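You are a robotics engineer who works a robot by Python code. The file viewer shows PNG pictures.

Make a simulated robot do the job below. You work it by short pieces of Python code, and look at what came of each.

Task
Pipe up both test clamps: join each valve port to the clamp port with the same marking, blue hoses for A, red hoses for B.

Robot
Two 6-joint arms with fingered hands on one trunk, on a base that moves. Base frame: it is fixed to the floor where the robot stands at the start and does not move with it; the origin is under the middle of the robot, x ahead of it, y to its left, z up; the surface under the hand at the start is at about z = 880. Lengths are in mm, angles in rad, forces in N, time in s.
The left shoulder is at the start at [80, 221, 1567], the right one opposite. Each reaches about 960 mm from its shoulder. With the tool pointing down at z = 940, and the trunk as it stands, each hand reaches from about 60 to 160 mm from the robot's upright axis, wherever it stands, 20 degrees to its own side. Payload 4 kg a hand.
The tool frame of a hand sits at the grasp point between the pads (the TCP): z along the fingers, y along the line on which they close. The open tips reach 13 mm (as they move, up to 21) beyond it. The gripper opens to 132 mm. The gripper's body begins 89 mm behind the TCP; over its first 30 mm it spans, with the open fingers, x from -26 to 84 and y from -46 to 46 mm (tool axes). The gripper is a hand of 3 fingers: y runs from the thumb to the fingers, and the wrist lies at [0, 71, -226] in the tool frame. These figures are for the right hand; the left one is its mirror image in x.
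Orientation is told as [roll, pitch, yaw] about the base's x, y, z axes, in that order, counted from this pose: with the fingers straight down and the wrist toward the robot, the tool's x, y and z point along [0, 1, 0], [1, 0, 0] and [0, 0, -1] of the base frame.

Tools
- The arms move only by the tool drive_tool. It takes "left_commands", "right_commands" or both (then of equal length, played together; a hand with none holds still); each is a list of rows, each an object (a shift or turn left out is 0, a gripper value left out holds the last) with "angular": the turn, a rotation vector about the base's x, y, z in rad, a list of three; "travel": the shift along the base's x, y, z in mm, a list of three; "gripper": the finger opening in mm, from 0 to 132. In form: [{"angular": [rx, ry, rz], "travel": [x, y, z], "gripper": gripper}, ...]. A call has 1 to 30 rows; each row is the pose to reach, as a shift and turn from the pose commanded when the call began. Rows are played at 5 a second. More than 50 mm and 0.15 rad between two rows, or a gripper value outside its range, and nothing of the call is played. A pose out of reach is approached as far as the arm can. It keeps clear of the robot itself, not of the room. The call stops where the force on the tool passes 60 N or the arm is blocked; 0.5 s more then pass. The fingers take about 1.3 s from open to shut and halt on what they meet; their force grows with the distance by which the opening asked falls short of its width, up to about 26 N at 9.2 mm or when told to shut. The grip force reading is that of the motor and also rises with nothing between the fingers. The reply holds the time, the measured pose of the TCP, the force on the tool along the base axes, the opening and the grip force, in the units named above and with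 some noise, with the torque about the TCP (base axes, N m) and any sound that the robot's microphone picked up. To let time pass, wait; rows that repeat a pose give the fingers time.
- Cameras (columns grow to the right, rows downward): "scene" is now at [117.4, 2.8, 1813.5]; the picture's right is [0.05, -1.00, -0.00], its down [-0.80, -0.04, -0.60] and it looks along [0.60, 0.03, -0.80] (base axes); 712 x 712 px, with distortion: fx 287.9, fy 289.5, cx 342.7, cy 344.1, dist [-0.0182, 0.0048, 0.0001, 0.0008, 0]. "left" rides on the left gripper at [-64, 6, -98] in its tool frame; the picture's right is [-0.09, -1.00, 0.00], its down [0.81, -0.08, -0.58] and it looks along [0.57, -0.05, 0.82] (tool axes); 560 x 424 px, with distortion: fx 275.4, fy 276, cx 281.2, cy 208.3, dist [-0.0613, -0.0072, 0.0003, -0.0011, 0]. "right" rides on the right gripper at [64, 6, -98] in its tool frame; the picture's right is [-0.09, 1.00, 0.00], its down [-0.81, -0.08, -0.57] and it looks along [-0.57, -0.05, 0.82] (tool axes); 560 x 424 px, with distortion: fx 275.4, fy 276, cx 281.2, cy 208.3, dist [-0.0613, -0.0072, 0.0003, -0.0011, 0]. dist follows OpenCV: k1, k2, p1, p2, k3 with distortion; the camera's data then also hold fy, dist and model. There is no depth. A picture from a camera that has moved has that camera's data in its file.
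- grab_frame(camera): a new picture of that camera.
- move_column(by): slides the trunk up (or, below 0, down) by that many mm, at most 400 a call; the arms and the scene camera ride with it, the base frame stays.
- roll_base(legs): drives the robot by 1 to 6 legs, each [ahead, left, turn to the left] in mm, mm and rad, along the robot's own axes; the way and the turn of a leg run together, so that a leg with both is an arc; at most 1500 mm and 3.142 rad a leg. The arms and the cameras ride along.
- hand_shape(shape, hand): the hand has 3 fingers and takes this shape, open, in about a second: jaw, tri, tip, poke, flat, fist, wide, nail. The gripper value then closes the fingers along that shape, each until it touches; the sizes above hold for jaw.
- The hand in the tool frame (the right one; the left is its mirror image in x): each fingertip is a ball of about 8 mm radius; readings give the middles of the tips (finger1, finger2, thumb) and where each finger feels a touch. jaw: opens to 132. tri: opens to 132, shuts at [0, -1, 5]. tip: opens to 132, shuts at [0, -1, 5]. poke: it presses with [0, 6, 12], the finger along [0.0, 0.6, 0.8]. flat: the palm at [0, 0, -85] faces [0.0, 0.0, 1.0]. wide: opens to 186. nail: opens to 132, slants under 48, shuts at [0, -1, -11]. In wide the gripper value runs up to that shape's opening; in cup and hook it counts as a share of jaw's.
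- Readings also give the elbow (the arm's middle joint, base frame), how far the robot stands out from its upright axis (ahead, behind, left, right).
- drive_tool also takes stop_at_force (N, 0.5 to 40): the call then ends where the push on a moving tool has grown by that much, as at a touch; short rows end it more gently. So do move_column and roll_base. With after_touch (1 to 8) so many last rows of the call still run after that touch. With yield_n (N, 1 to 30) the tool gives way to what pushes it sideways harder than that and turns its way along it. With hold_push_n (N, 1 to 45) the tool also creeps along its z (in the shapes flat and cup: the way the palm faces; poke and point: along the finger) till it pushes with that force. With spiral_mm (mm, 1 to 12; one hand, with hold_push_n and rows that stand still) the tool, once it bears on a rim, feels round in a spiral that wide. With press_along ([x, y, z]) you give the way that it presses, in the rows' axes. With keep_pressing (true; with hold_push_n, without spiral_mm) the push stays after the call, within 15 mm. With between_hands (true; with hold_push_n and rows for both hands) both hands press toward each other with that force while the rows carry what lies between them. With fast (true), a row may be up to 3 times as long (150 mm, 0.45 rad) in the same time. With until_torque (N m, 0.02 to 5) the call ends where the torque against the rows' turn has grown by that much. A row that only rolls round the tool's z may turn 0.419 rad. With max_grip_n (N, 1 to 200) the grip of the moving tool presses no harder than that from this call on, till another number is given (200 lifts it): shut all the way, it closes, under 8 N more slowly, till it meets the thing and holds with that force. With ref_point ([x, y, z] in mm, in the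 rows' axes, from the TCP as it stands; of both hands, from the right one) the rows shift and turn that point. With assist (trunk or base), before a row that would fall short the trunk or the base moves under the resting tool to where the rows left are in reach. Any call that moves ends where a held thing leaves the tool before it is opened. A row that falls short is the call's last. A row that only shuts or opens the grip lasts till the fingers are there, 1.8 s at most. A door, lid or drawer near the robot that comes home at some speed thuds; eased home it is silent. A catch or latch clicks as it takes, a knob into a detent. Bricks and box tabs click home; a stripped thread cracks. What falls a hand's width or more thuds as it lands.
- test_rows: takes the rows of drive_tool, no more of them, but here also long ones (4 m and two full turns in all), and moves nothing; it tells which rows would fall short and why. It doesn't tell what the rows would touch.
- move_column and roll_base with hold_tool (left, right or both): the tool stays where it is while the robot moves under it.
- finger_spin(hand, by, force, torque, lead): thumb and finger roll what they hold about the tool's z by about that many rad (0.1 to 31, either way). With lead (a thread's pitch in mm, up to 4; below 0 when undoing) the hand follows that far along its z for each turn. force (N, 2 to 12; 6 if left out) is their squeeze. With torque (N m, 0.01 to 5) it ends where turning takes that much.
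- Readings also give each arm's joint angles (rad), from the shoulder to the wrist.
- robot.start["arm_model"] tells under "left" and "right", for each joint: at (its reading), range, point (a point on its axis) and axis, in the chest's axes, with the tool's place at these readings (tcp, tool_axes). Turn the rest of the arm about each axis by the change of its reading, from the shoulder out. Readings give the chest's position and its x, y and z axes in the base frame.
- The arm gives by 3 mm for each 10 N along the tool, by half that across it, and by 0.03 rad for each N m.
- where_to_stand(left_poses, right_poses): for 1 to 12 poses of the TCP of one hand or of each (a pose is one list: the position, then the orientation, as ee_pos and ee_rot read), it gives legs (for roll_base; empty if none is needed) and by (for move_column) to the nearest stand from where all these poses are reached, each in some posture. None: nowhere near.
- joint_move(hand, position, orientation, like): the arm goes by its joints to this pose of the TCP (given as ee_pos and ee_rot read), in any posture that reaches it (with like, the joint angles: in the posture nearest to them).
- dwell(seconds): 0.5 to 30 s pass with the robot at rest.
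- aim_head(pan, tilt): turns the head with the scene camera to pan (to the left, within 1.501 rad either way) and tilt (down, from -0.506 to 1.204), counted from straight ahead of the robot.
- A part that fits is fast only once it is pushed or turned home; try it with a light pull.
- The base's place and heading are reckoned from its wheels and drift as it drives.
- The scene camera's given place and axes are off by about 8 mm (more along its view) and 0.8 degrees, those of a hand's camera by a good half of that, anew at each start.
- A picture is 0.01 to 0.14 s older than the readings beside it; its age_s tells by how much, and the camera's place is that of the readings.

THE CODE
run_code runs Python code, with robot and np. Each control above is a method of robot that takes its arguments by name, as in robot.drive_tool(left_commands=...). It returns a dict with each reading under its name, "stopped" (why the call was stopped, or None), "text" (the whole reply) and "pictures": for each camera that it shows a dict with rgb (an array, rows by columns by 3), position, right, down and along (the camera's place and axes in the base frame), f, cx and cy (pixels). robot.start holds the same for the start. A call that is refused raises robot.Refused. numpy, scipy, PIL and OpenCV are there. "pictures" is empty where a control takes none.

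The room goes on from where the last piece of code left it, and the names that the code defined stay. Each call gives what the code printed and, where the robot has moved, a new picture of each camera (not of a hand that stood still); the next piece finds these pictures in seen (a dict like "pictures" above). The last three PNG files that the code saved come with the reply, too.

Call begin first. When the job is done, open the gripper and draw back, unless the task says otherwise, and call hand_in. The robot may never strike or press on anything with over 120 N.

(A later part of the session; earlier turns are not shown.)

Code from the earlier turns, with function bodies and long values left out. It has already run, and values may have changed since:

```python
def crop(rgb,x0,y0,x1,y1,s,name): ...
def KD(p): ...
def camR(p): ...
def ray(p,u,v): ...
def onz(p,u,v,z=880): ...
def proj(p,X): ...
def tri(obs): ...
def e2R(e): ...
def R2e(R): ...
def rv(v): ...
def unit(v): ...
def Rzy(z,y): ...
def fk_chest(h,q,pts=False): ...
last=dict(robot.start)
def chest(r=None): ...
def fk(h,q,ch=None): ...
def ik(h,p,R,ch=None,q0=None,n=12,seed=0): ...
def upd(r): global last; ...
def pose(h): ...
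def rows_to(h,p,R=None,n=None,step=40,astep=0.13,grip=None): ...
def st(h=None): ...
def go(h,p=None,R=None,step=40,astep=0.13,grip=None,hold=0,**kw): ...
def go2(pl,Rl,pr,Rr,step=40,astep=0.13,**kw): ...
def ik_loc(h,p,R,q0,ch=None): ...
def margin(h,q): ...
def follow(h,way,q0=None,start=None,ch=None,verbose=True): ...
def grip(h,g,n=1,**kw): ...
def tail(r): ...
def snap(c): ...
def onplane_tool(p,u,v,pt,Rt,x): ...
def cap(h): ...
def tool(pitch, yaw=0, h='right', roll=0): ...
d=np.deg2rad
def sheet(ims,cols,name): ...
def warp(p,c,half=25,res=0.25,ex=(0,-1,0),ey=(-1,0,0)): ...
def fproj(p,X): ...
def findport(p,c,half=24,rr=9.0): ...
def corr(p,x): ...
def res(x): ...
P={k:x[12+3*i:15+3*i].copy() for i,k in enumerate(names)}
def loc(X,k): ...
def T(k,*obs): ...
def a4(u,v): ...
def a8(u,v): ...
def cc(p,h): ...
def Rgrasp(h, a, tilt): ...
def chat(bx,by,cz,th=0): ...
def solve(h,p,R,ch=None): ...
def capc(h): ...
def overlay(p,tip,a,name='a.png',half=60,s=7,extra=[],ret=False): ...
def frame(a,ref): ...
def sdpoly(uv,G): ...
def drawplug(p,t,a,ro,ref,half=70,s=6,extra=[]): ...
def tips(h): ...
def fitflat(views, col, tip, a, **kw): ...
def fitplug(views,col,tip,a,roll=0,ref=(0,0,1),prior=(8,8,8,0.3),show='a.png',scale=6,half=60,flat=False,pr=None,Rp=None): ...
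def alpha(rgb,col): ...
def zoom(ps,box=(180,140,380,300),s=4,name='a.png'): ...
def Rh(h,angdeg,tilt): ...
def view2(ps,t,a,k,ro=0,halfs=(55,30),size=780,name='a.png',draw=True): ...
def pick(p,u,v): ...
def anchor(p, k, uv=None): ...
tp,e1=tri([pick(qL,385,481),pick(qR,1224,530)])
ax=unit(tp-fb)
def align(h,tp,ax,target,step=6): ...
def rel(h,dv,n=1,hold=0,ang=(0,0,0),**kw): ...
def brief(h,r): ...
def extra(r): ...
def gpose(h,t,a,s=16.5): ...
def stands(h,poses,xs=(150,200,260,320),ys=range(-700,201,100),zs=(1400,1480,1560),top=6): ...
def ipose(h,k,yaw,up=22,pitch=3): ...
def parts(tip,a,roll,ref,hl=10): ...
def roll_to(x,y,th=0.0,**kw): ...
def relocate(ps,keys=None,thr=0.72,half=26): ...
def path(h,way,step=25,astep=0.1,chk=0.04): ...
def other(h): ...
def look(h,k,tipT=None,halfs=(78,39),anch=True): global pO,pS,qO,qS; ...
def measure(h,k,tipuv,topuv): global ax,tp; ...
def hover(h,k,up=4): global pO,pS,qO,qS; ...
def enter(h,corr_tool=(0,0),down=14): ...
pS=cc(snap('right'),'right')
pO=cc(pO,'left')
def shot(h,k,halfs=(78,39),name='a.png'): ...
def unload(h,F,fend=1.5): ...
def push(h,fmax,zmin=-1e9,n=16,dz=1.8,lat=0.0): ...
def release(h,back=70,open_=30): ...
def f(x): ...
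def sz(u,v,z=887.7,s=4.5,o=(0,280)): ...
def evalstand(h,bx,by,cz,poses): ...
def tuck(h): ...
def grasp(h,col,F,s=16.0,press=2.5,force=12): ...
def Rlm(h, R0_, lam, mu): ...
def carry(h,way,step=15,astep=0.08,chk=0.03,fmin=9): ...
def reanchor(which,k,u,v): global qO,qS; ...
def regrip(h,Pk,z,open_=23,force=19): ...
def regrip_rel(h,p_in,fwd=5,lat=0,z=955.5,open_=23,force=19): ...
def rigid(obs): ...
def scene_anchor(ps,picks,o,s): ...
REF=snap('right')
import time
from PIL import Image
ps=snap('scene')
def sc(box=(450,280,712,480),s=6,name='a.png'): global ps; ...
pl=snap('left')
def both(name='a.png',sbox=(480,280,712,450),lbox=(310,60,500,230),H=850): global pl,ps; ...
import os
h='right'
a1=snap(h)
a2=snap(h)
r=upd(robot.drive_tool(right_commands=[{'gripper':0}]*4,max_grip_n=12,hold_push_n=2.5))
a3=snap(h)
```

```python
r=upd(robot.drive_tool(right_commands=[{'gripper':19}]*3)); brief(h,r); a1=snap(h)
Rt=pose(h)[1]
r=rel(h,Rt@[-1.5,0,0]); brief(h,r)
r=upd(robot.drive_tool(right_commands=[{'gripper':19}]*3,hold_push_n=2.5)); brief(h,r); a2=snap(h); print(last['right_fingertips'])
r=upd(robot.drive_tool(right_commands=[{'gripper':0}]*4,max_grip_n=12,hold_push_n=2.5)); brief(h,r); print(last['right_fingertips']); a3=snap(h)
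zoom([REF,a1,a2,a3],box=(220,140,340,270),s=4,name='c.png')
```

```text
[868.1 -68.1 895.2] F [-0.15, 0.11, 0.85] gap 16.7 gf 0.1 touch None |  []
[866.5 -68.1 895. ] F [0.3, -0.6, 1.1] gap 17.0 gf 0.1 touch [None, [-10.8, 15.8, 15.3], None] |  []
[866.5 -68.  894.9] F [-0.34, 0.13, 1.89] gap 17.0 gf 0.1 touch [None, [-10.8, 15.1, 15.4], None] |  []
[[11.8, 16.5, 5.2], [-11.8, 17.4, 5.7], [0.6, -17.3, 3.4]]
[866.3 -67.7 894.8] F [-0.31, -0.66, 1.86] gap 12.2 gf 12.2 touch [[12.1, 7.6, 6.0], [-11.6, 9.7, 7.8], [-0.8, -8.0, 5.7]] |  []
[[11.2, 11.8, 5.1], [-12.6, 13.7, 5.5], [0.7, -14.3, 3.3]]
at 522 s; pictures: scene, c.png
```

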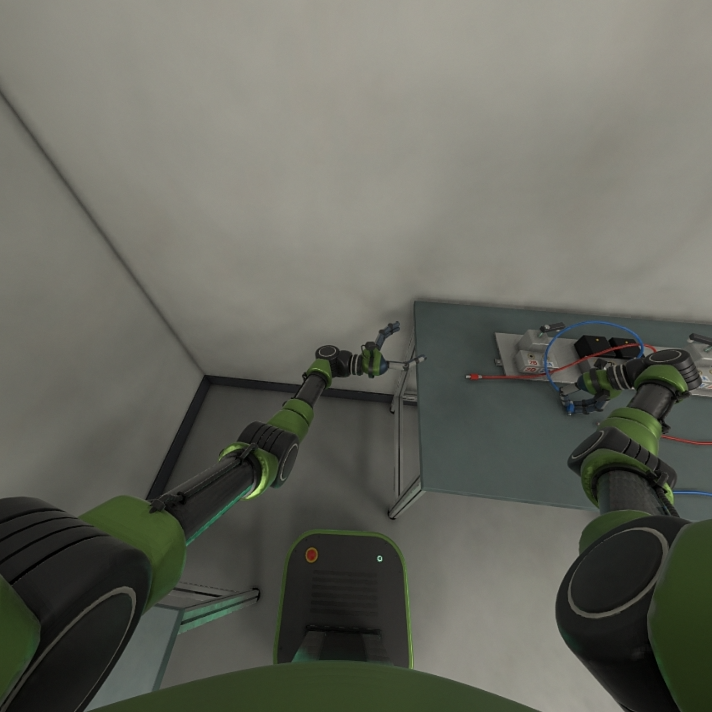

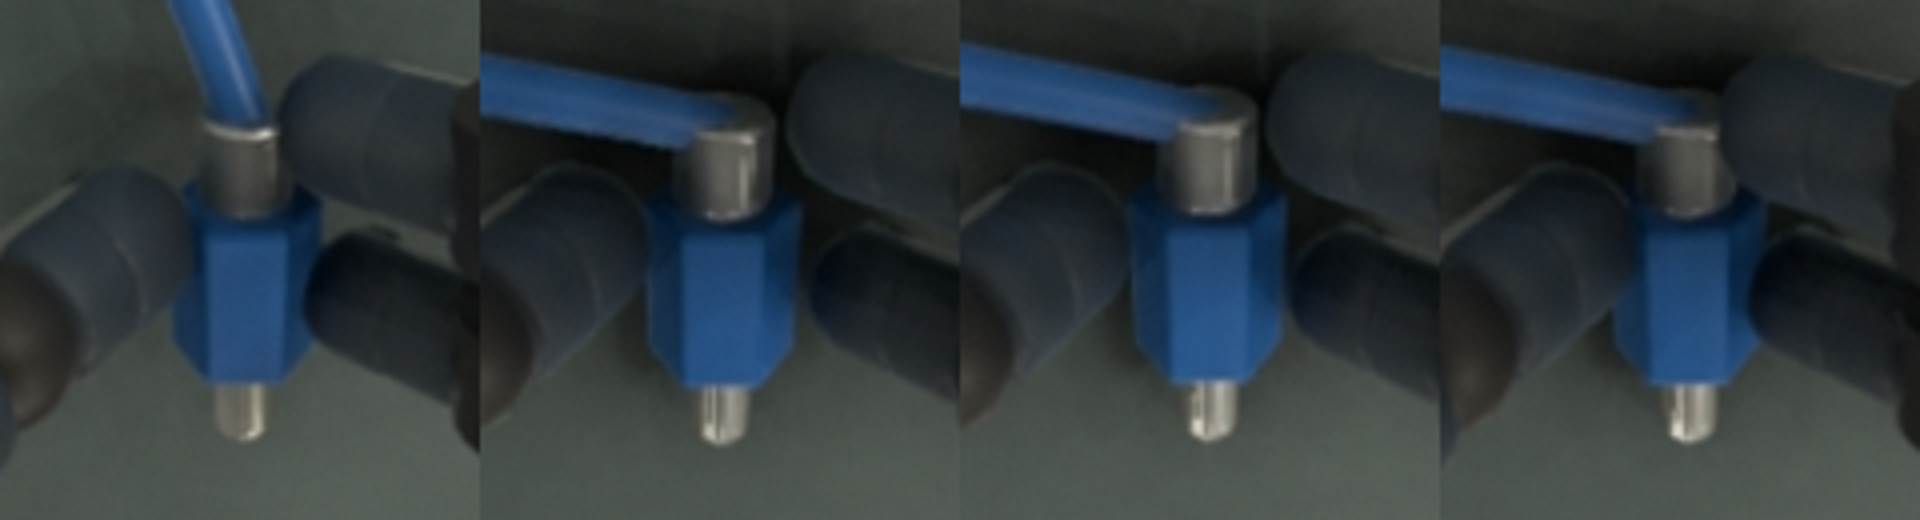

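```python
r=rel(h,[0,0,10],n=3); brief(h,r); REF=snap(h)
r=carry('right',[([885,-100,906],Rh('right',163,-8)),([900,-135,910],Rh('right',165,-20))],step=10)
both(H=700)
```

```text
[867.1 -68.3 904. ] F [0.3, 0.1, -0.1] gap 12.1 gf 12.5 touch [[12.3, 6.9, 5.8], [-10.8, 8.6, 7.8], [-0.4, -8.2, 5.7]] |  []
right [ 885. -100.  906.] q [ 0.897  0.848  0.     0.68   0.66  -1.796  1.014] margin 0.17 err 0.0 maxstep 0.11
right [ 900. -135.  910.] q [ 0.953  0.871  0.     0.615  0.738 -1.696  0.798] margin 0.26 err 0.0 maxstep 0.11
[ 885.1 -100.1  906.4] F [1.0, -0.4, -0.2] gap 12.1 gf 12.3 touch [[11.4, 7.5, 5.8], [-10.8, 8.1, 6.4], [-0.3, -8.0, 7.1]] |  []
[ 900.  -135.5  909.2] F [-0.9, 0.3, -0.9] gap 12.1 gf 12.0 touch [[11.5, 7.1, 6.7], [-11.4, 8.4, 7.0], [0.7, -8.5, 6.5]] |  []
at 526 s; pictures: scene, right, c.png, a.png
```

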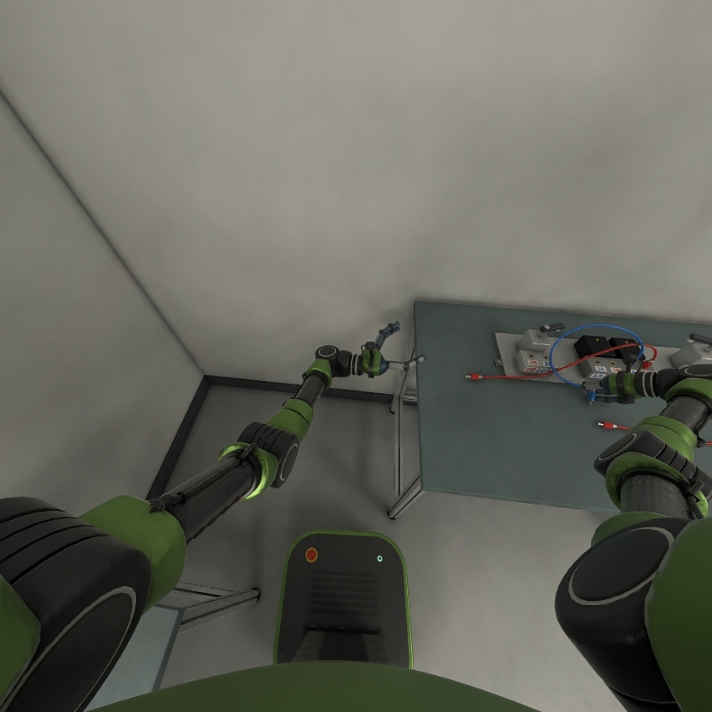

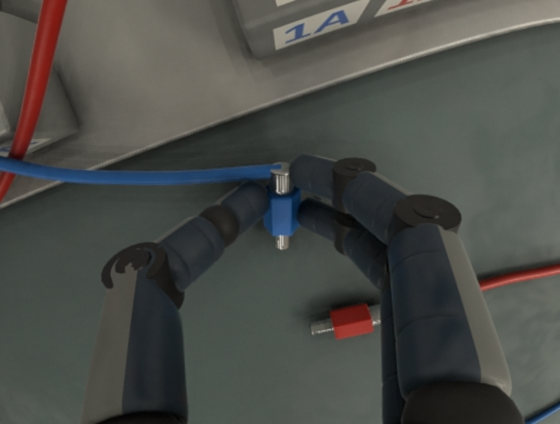

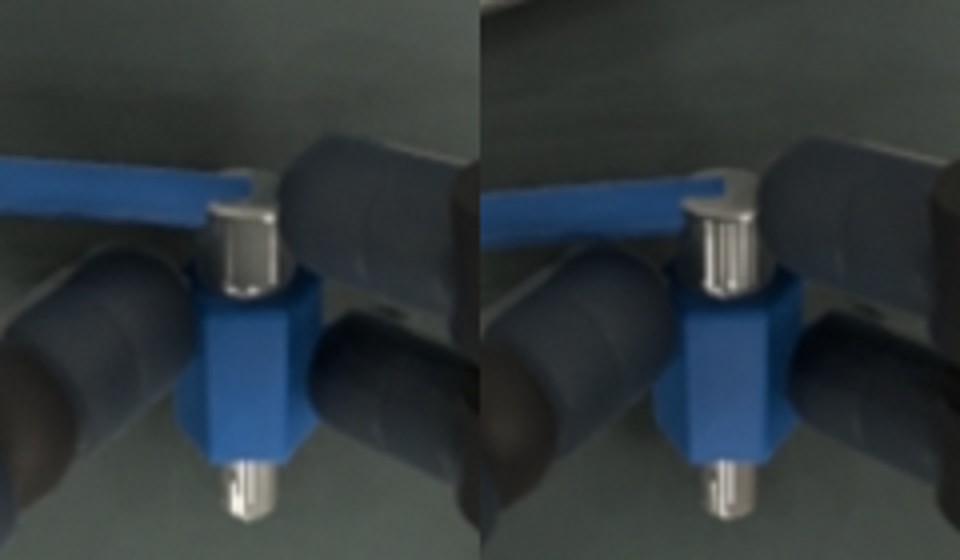

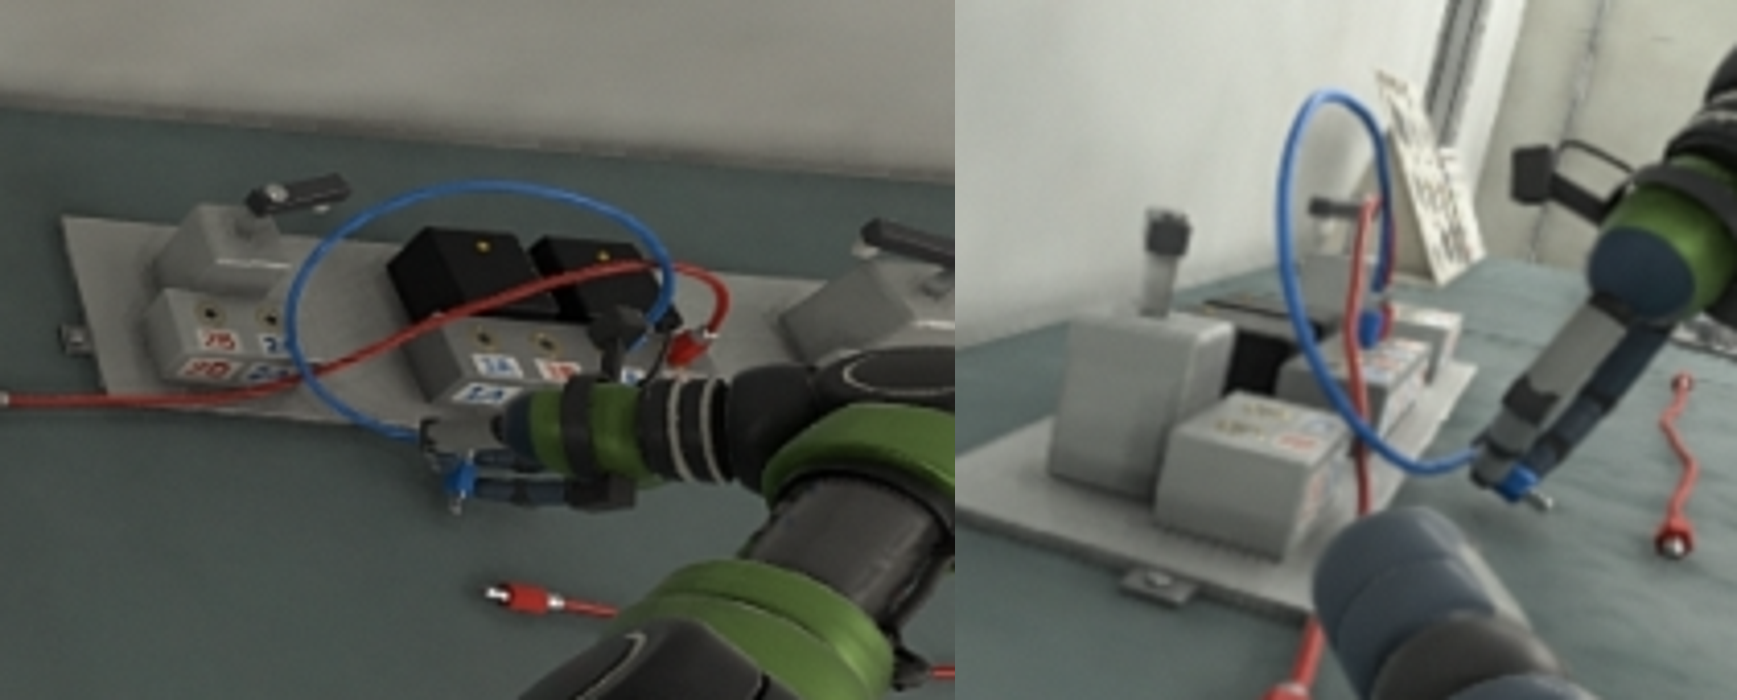

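```python
r=carry('right',[([920,-120,935],Rh('right',167,-40)),([942,-98,965],Rh('right',168,-62))],step=8,astep=0.06)
both(H=700)
```

```text
right [ 920. -120.  935.] q [ 0.985  0.65   0.     0.98   0.944 -1.663  0.658] margin 0.31 err 0.0 maxstep 0.11
right [942. -98. 965.] q [ 0.997  0.506  0.     1.115  1.199 -1.538  0.395] margin 0.38 err 0.0 maxstep 0.10
[ 918.7 -119.6  935.5] F [-0.8, -1.0, 0.3] gap 12.0 gf 11.6 touch [[12.7, 7.4, 5.8], [-11.2, 8.8, 6.8], [0.2, -8.2, 5.9]] |  []
[942.  -96.8 964.3] F [-0.7, 0.0, 0.9] gap 11.7 gf 5.1 touch [[12.4, 7.0, 6.6], [-11.3, 7.7, 7.1], [-1.2, -8.0, 7.2]] |  []
HALT
at 530 s; pictures: scene, right, c.png, a.png
```

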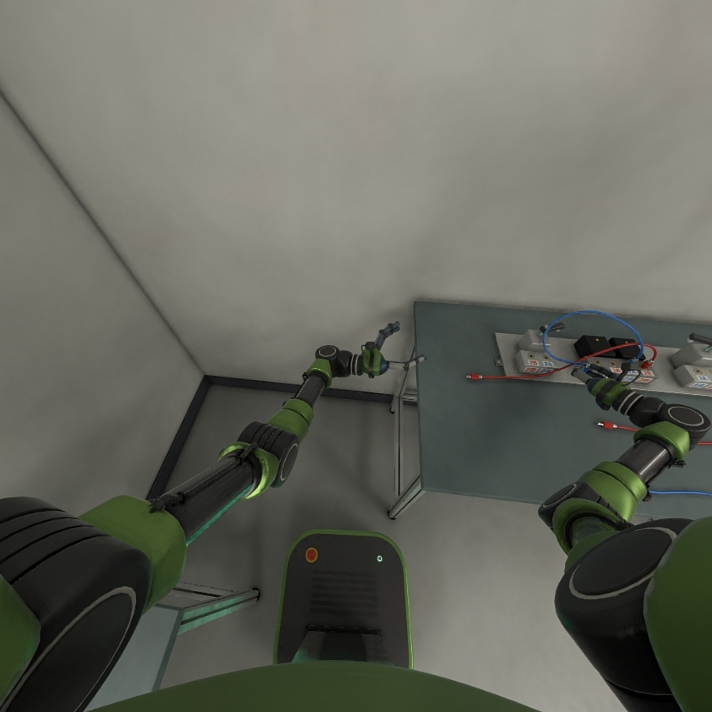

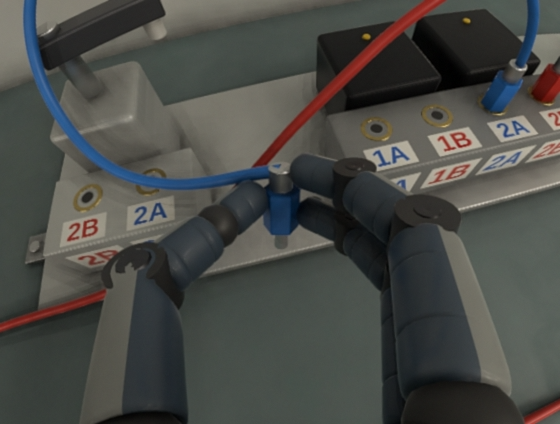

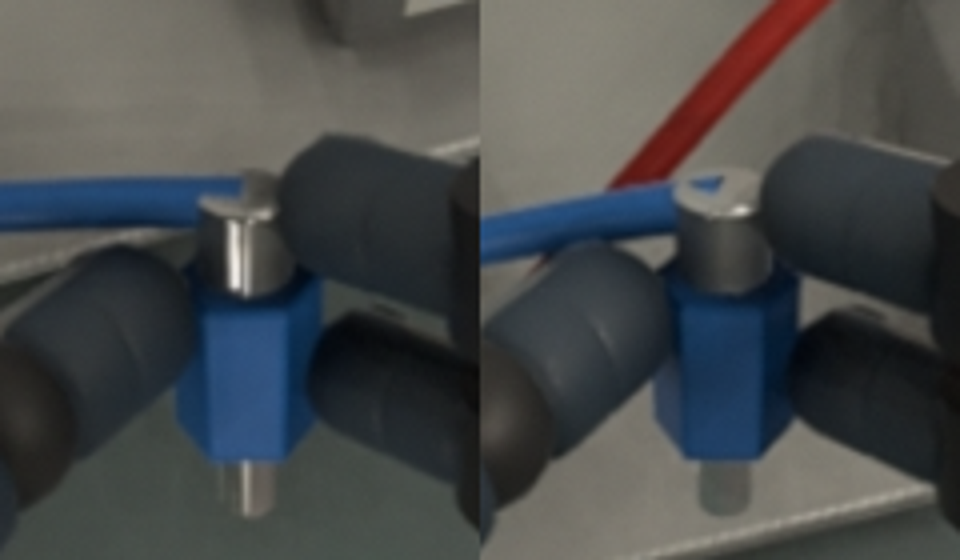

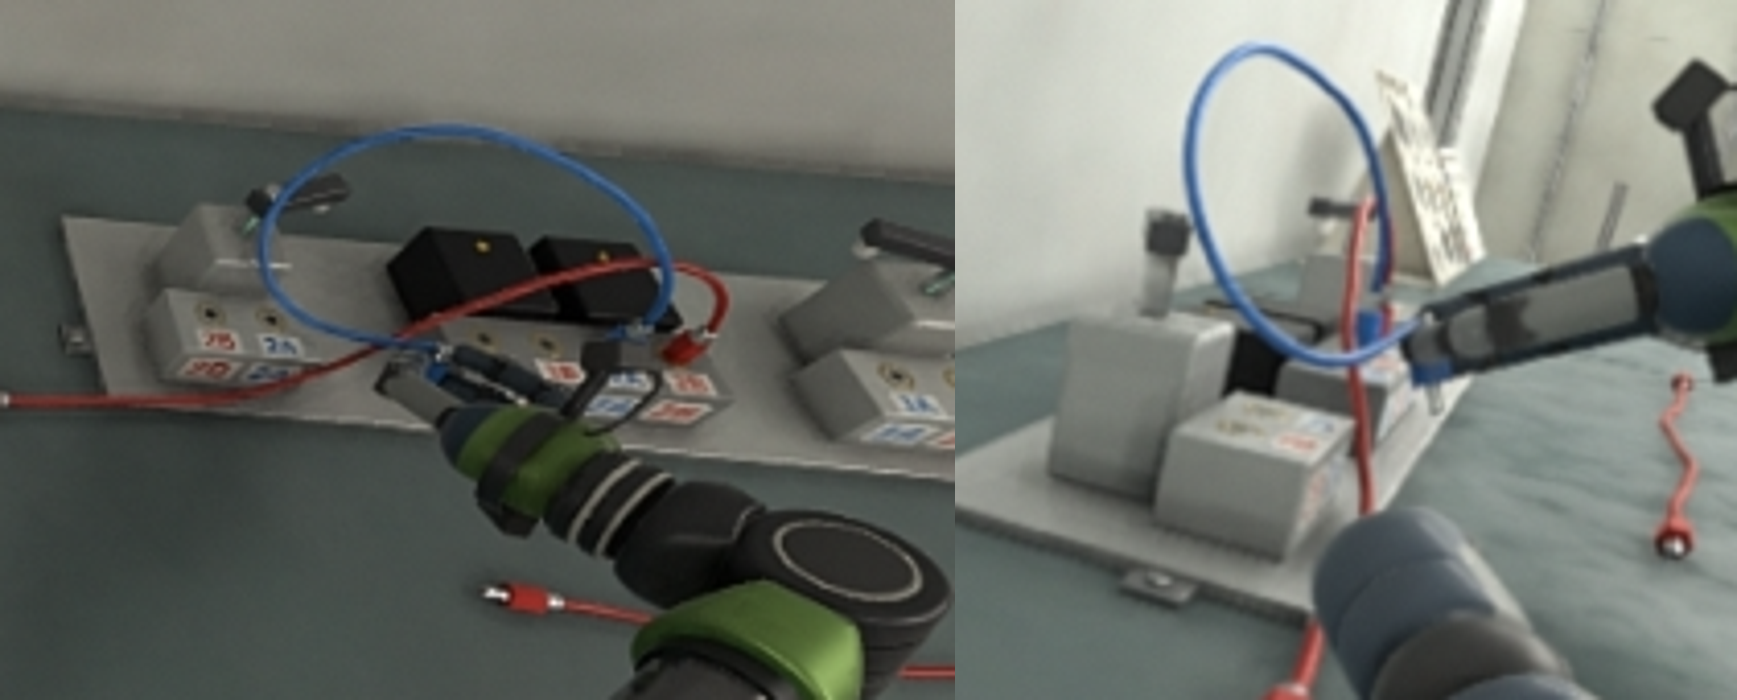

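```python
r=carry('right',[([952,-92,995],Rh('right',170,-76)),([985,-70,1000],Rh('right',170,-86))],step=6,astep=0.05,fmin=3)
both(H=700)
```

```text
right [952. -92. 995.] q [ 1.008  0.491  0.     1.075  1.383 -1.515  0.164] margin 0.48 err 0.0 maxstep 0.12
right [ 985.  -70. 1000.] q [ 0.944  0.502  0.     0.958  1.531 -1.432 -0.06 ] margin 0.54 err 0.0 maxstep 0.12
[952.3 -92.8 996. ] F [0.4, 0.6, -0.7] gap 11.8 gf 4.8 touch [[12.3, 5.8, 7.1], [-10.9, 8.0, 7.4], [-0.8, -8.8, 7.0]] |  []
[ 985.8  -70.5 1000.8] F [1.1, -0.7, -0.2] gap 11.8 gf 5.4 touch [[11.5, 5.3, 7.0], [-11.5, 7.8, 7.1], [-1.2, -8.4, 7.0]] |  []
at 533 s; pictures: scene, right, c.png, a.png
```

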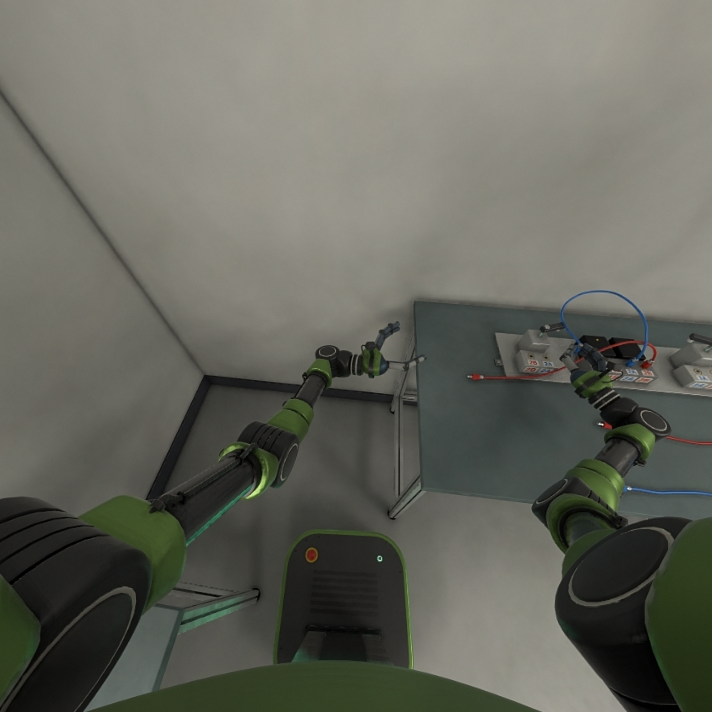

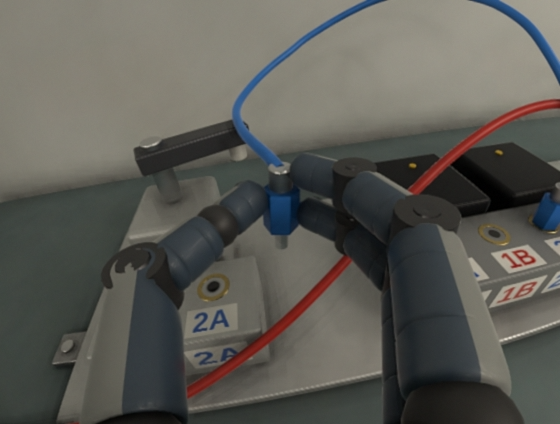

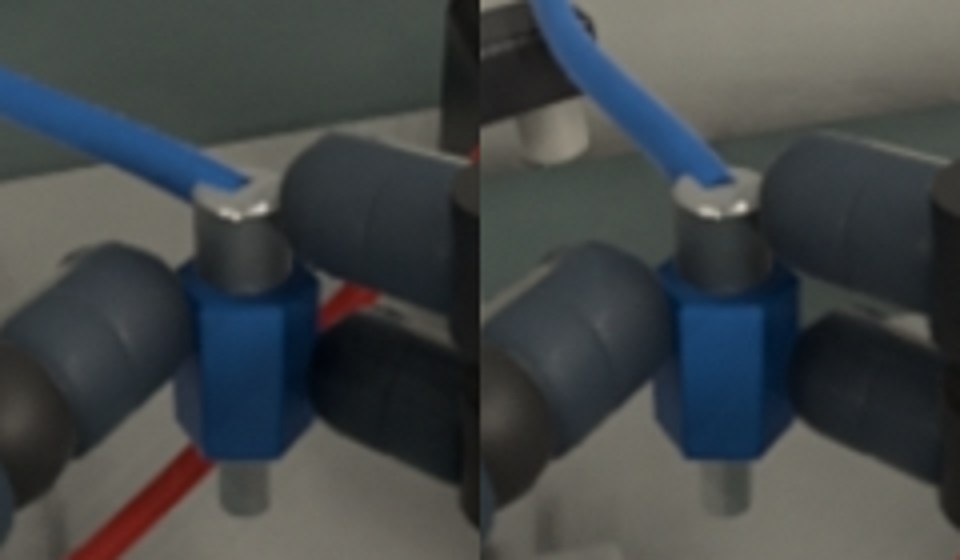

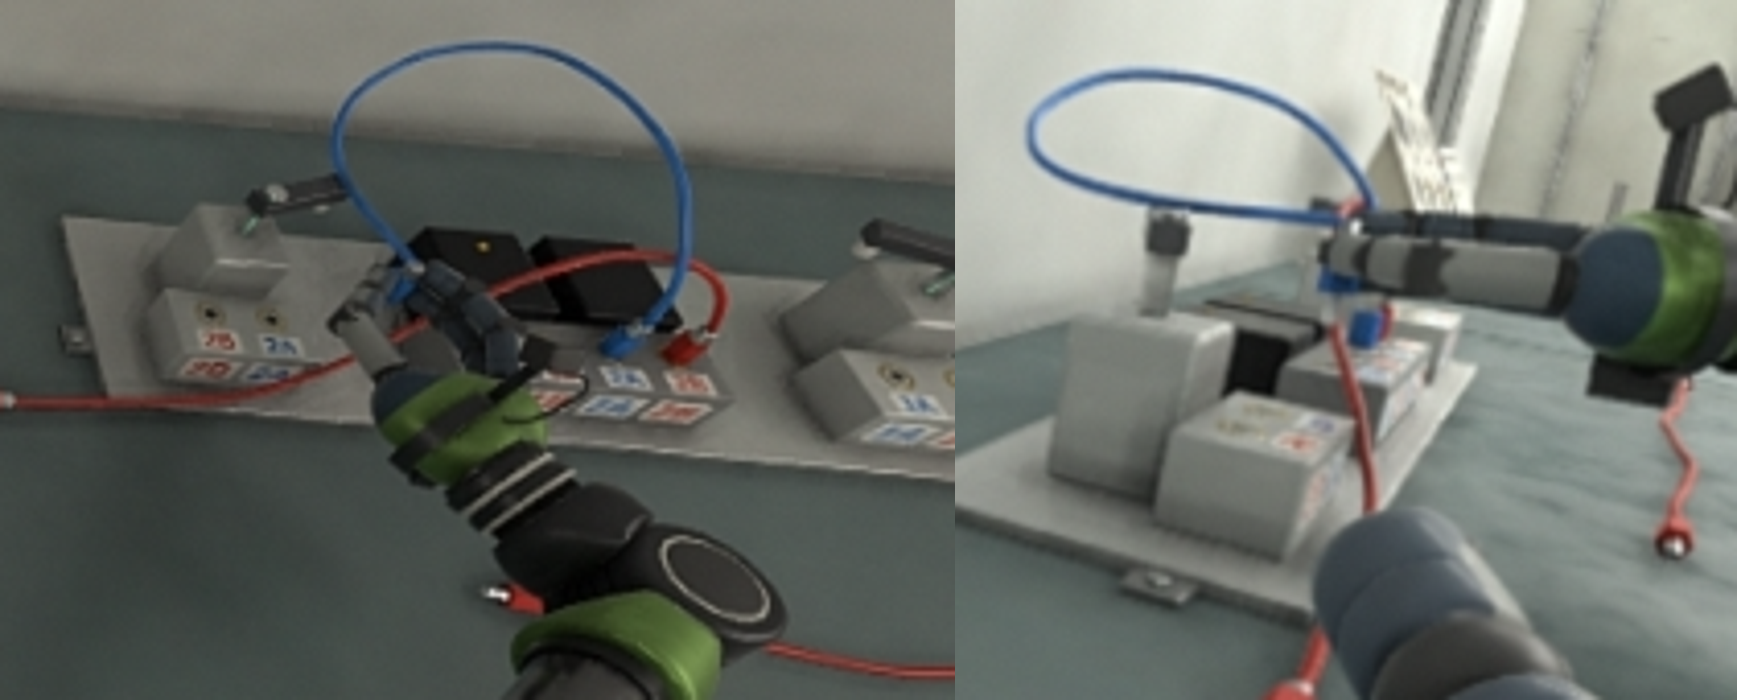

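```python
p=capc('right'); 
for k in ('c2A','v1B'):
    uv,sc_,X,_=findport(p,P[k],26); print(k,sc_,X,X-P[k])
relocate([p],['c2A'])
g,Rg=ipose('right','c2A',-10,up=16); print(g)
r=carry('right',[([992,-45,992],Rg),(g,Rg)],step=5,astep=0.05,fmin=3)
both(H=700)
```

```text
c2A 0.9321895241737366 [1003.175  -23.734  928.492] [4.75 2.   0.  ]
v1B 0.8960826396942139 [ 994.743 -218.879  928.016] [6.   2.75 0.  ]
   c2A 0.93 [4.75 2.   0.  ]
shift [4.75 2.   0.  ]
[994.006 -22.118 977.023]
right [992. -45. 992.] q [ 0.905  0.456  0.     0.997  1.55  -1.394 -0.08 ] margin 0.61 err 0.0 maxstep 0.05
right [994.006 -22.118 977.023] q [ 0.874  0.411  0.     1.022  1.557 -1.363 -0.099] margin 0.64 err 0.0 maxstep 0.04
[990.  -46.  990.4] F [0.1, 0.0, -0.3] gap 11.8 gf 5.0 touch [[12.1, 5.8, 6.8], [-10.8, 8.0, 7.5], [-0.3, -7.8, 7.3]] |  []
[994.9 -20.8 977.4] F [-0.3, 0.0, -0.9] gap 11.8 gf 4.9 touch [[11.9, 6.2, 7.6], [-10.7, 7.7, 8.5], [-0.3, -7.9, 7.2]] |  []
at 537 s; pictures: scene, right, c.png, a.png
```

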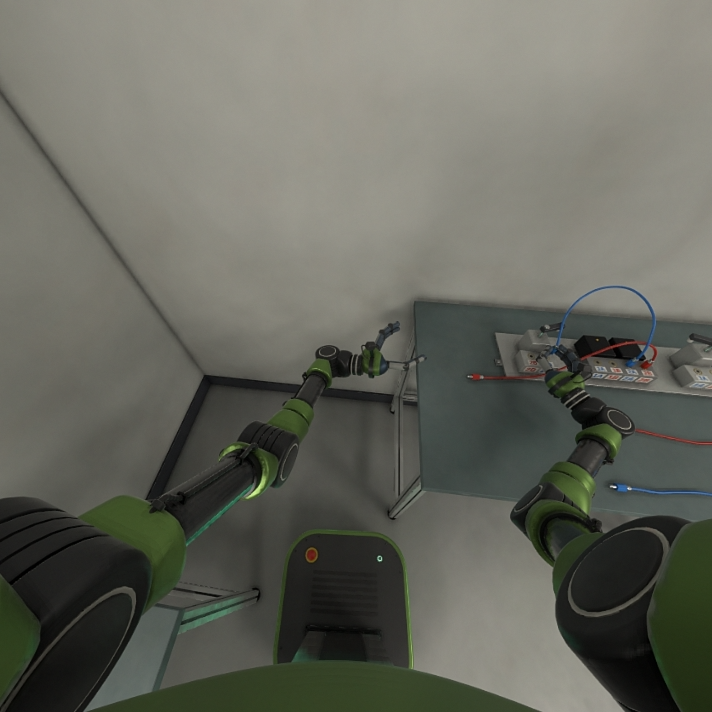

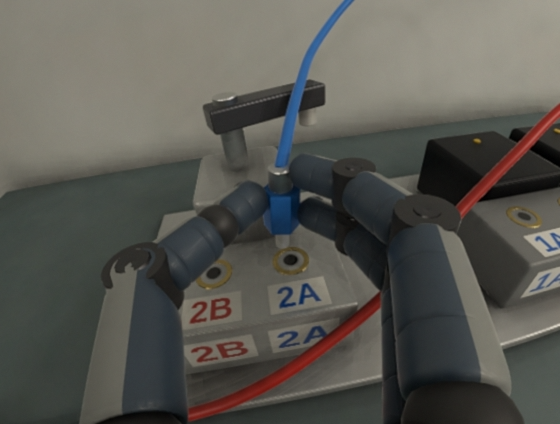

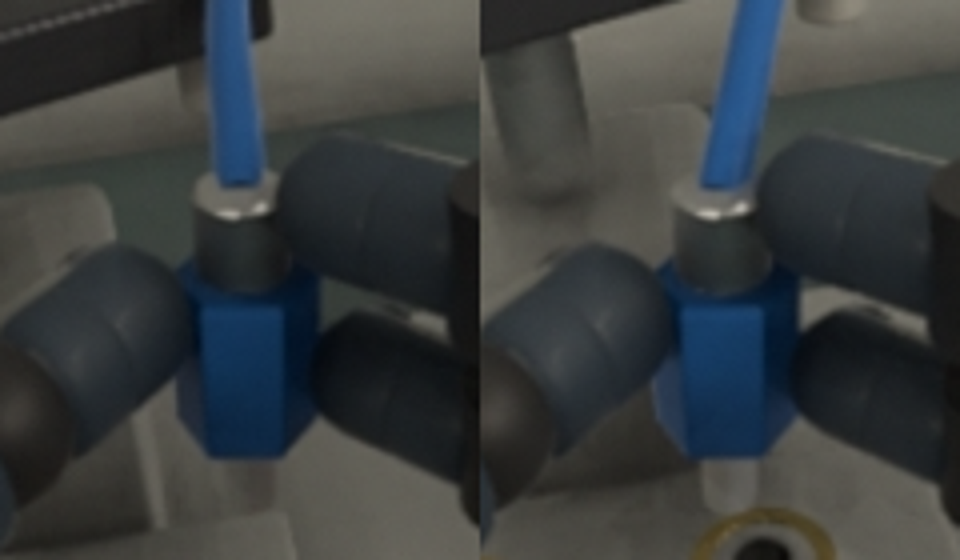

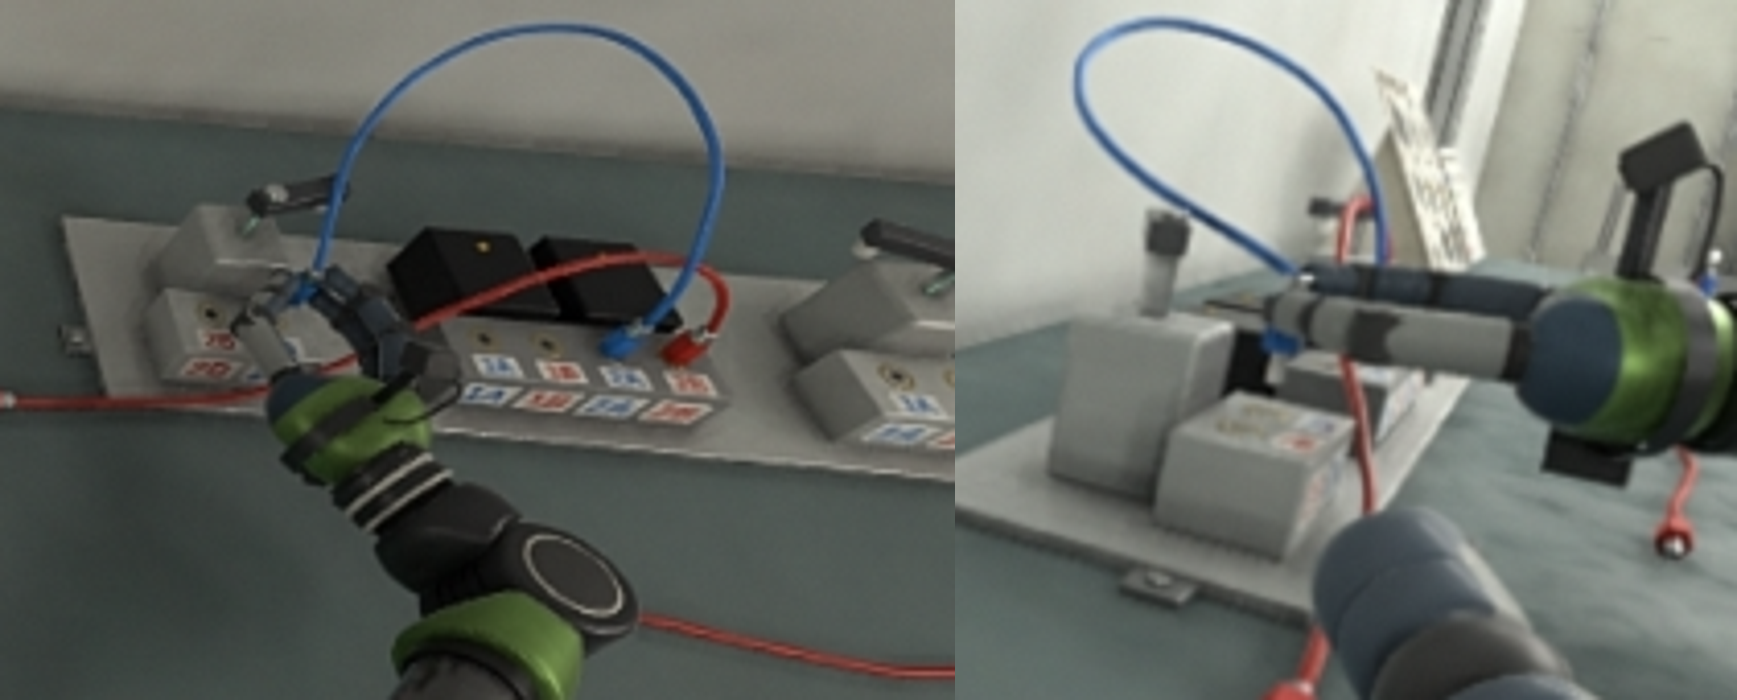

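```python
r=path('left',[([985,335,975],tool(d(-12),d(-52),'left'))],step=30)
def avg(c,n=4):
    ps_=[snap(c) for i in range(n)]; p=dict(ps_[0]); p['rgb']=np.mean([q['rgb'].astype(float) for q in ps_],0).round().astype(np.uint8); return p
def look2(h,k,halfs=(52,26),anch=True,tipT=None):
    global qO,qS,pO,pS
    upd(robot.dwell(seconds=0.5)); pO=cc(avg(h),h); pS=cc(avg(other(h)),other(h)); pO['h']=pS['h']=h; qs=[]
    for p in (pO,pS):
        uv,sc_,X,_=findport(p,P[k],22); print('port',round(sc_,2),X-P[k])
        qs.append(anchor(p,k,uv) if sc_>0.55 and anch else dict(p))
    qO,qS=qs; pt,Rt=pose(h); sx=1 if h=='left' else -1
    tipT=np.array([32*sx,0,9.]) if tipT is None else tipT
    view2([qO,qS],pt+Rt@tipT,np.array([0,0,-1.]),k,halfs=halfs,draw=False,name='b.png')
    view2([qO,qS],pt+Rt@tipT,np.array([0,0,-1.]),k,halfs=halfs)
look2('right','c2A',halfs=(65,30))
```

```text
left [985. 335. 975.] q [-0.448  0.892  0.    -0.066  1.951 -1.413 -0.942] margin -0.10 err 12.1 maxstep 0.63
Traceback (most recent call last):
  File "code111", line 1, in <module>
    r=path('left',[([985,335,975],tool(d(-12),d(-52),'left'))],step=30)
  File "code57", line 3, in path
    o=follow(h,way); assert min(x[1] for x in o)>chk and max(x[2] for x in o)<1,'path'
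                            ^^^^^^^^^^^^^^^^^^^^^^^^^^^^^^^^^^^^^^^^^^^^^^^^^^^
AssertionError: path
at 537 s; pictures: none, as the robot has not moved
```

```python
r=path('left',[([950,320,990],tool(d(-5),d(-52),'left'))],step=30)
def avg(c,n=4):
    ps_=[snap(c) for i in range(n)]; p=dict(ps_[0]); p['rgb']=np.mean([q['rgb'].astype(float) for q in ps_],0).round().astype(np.uint8); return p
def look2(h,k,halfs=(52,26),anch=True,tipT=None):
    global qO,qS,pO,pS
    upd(robot.dwell(seconds=0.5)); pO=cc(avg(h),h); pS=cc(avg(other(h)),other(h)); pO['h']=pS['h']=h; qs=[]
    for p in (pO,pS):
        uv,sc_,X,_=findport(p,P[k],22); print('port',round(sc_,2),X-P[k])
        qs.append(anchor(p,k,uv) if sc_>0.55 and anch else dict(p))
    qO,qS=qs; pt,Rt=pose(h); sx=1 if h=='left' else -1
    tipT=np.array([32*sx,0,9.]) if tipT is None else tipT
    view2([qO,qS],pt+Rt@tipT,np.array([0,0,-1.]),k,halfs=halfs,draw=False,name='b.png')
    view2([qO,qS],pt+Rt@tipT,np.array([0,0,-1.]),k,halfs=halfs)
look2('right','c2A',halfs=(65,30))
```

```text
left [950. 320. 990.] q [-0.498  0.444  0.     0.913  1.739 -1.169 -0.318] margin 0.67 err 0.0 maxstep 0.17
[948.8 320.7 990.3] F [-0.1, -0.3, 0.1] gap 110.6 gf 0.1 touch None |  []
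port 0.94 [0.  0.5 0. ]
port 0.43 [ 4.5 -4.   0. ]
at 539 s; pictures: scene, left, b.png, a.png
```

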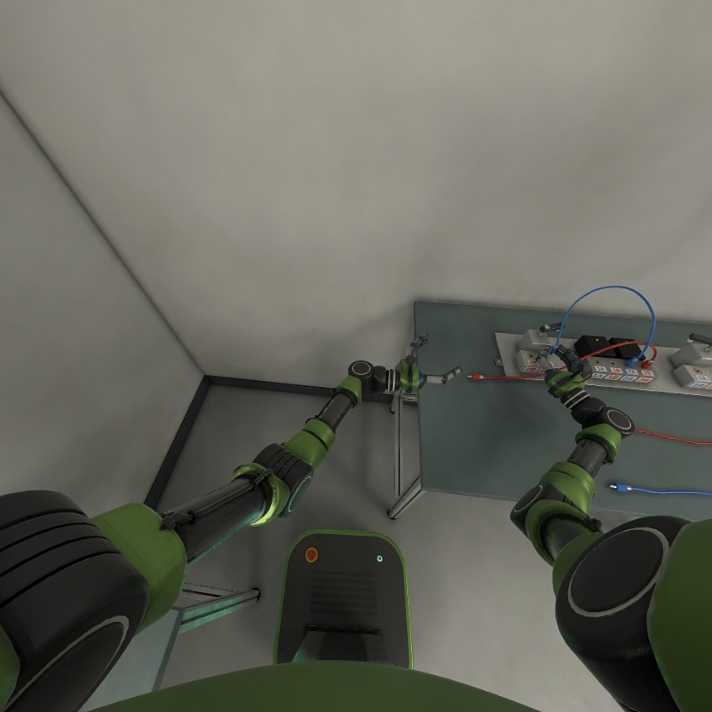

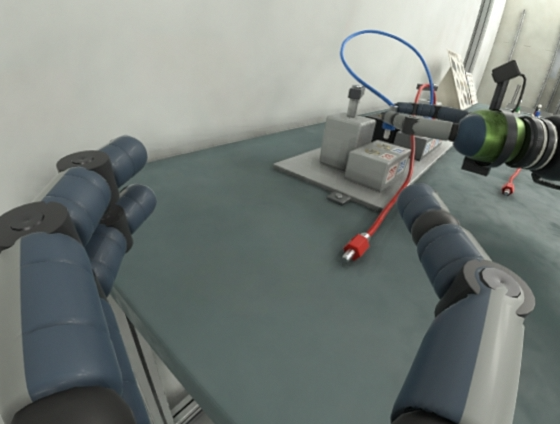

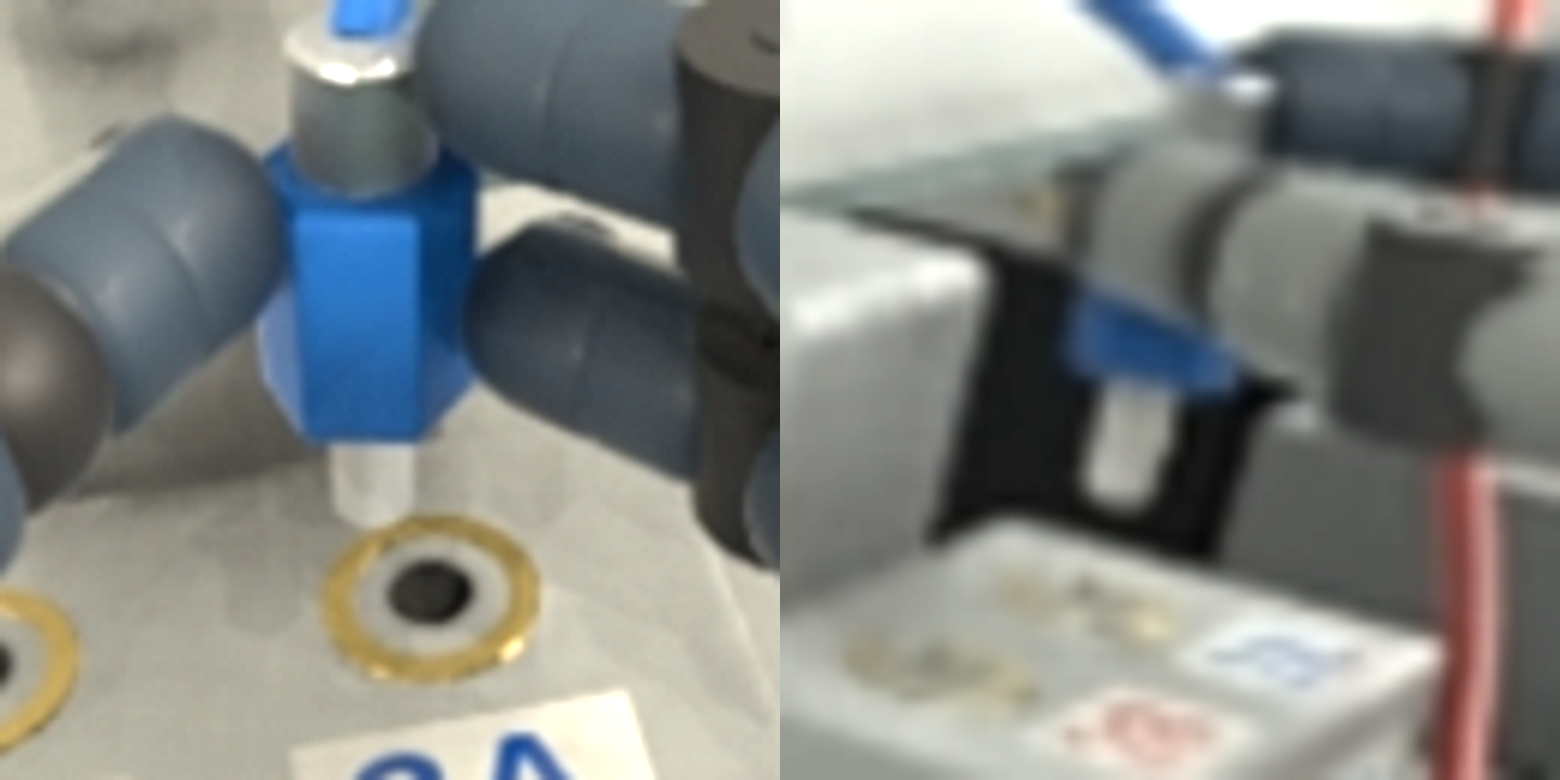

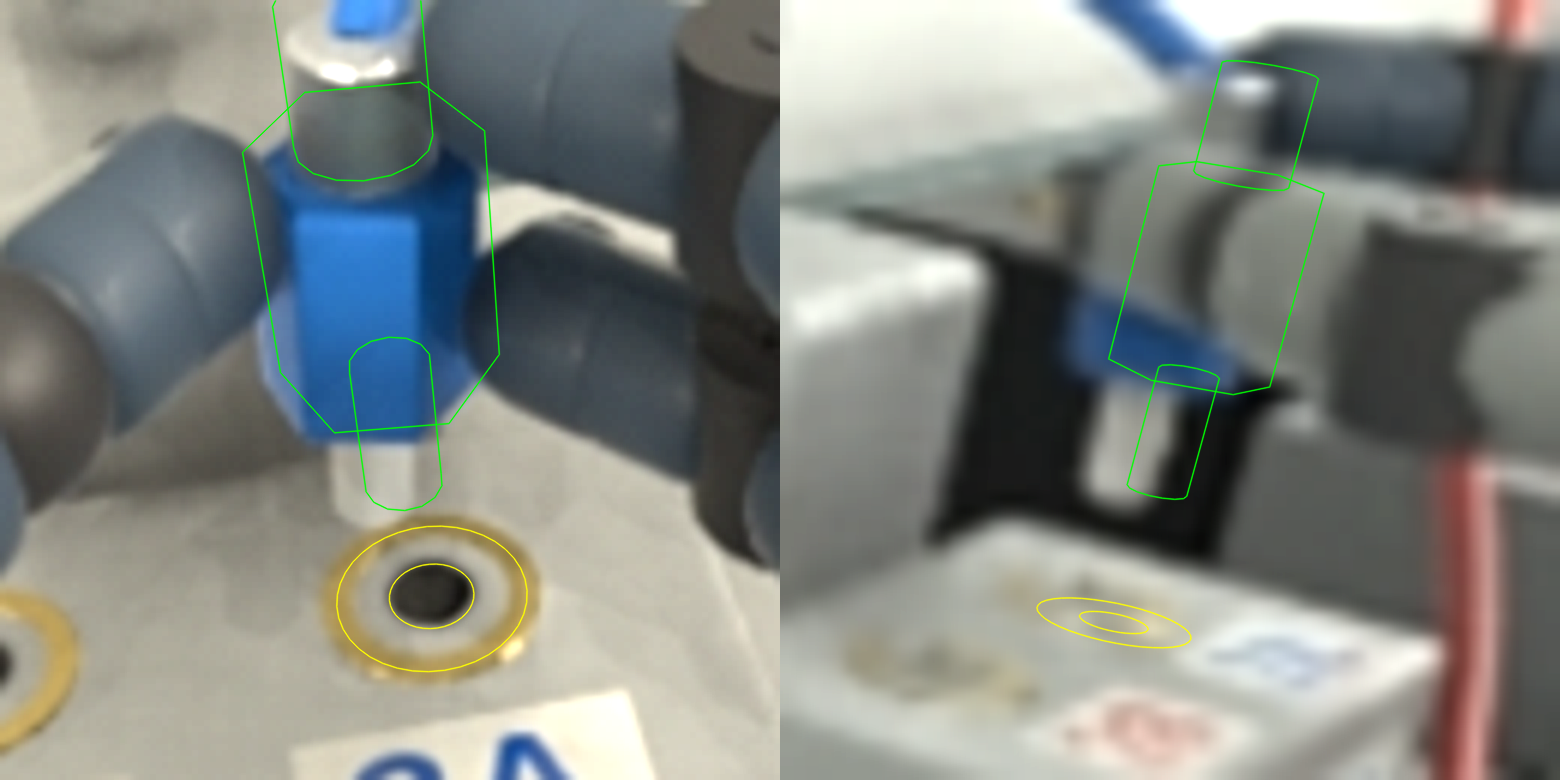

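```python
reanchor('S','c2A',1088,601)
measure('right','c2A',[(375,505),(1118,503)],[(352,45),(1220,85)])
```

```text
tip-port [-1.088  4.153 13.391] [0.6, 0.6] len 46.1 [0.1, 0.1] axis [-0.027  0.062 -0.998] tool [-35.093  -2.647   8.82 ] [-0.998 -0.06   0.015]
at 539 s; pictures: none, as the robot has not moved
```

```python
tT=pose(h)[1].T@(tp-pose(h)[0])
r=align(h,tp,ax,P['c2A']+[0,0,4]); brief(h,r)
look2('right','c2A',halfs=(65,30),tipT=tT)
```

```text
>> None | right_touch: [[12.4, 6.2, 7.0], [-10.5, 8.3, 7.0], [-0.3, -8.6, 6.8]]
[994.7 -23.1 968.6] F [0.6, -0.4, -0.3] gap 11.6 gf 4.8 touch [[12.4, 6.2, 7.0], [-10.5, 8.3, 7.0], [-0.3, -8.6, 6.8]] |  []
port 0.84 [-0.5  -0.75  0.  ]
port 0.42 [ 4.25 -4.    0.  ]
at 540 s; pictures: scene, right, b.png, a.png
```

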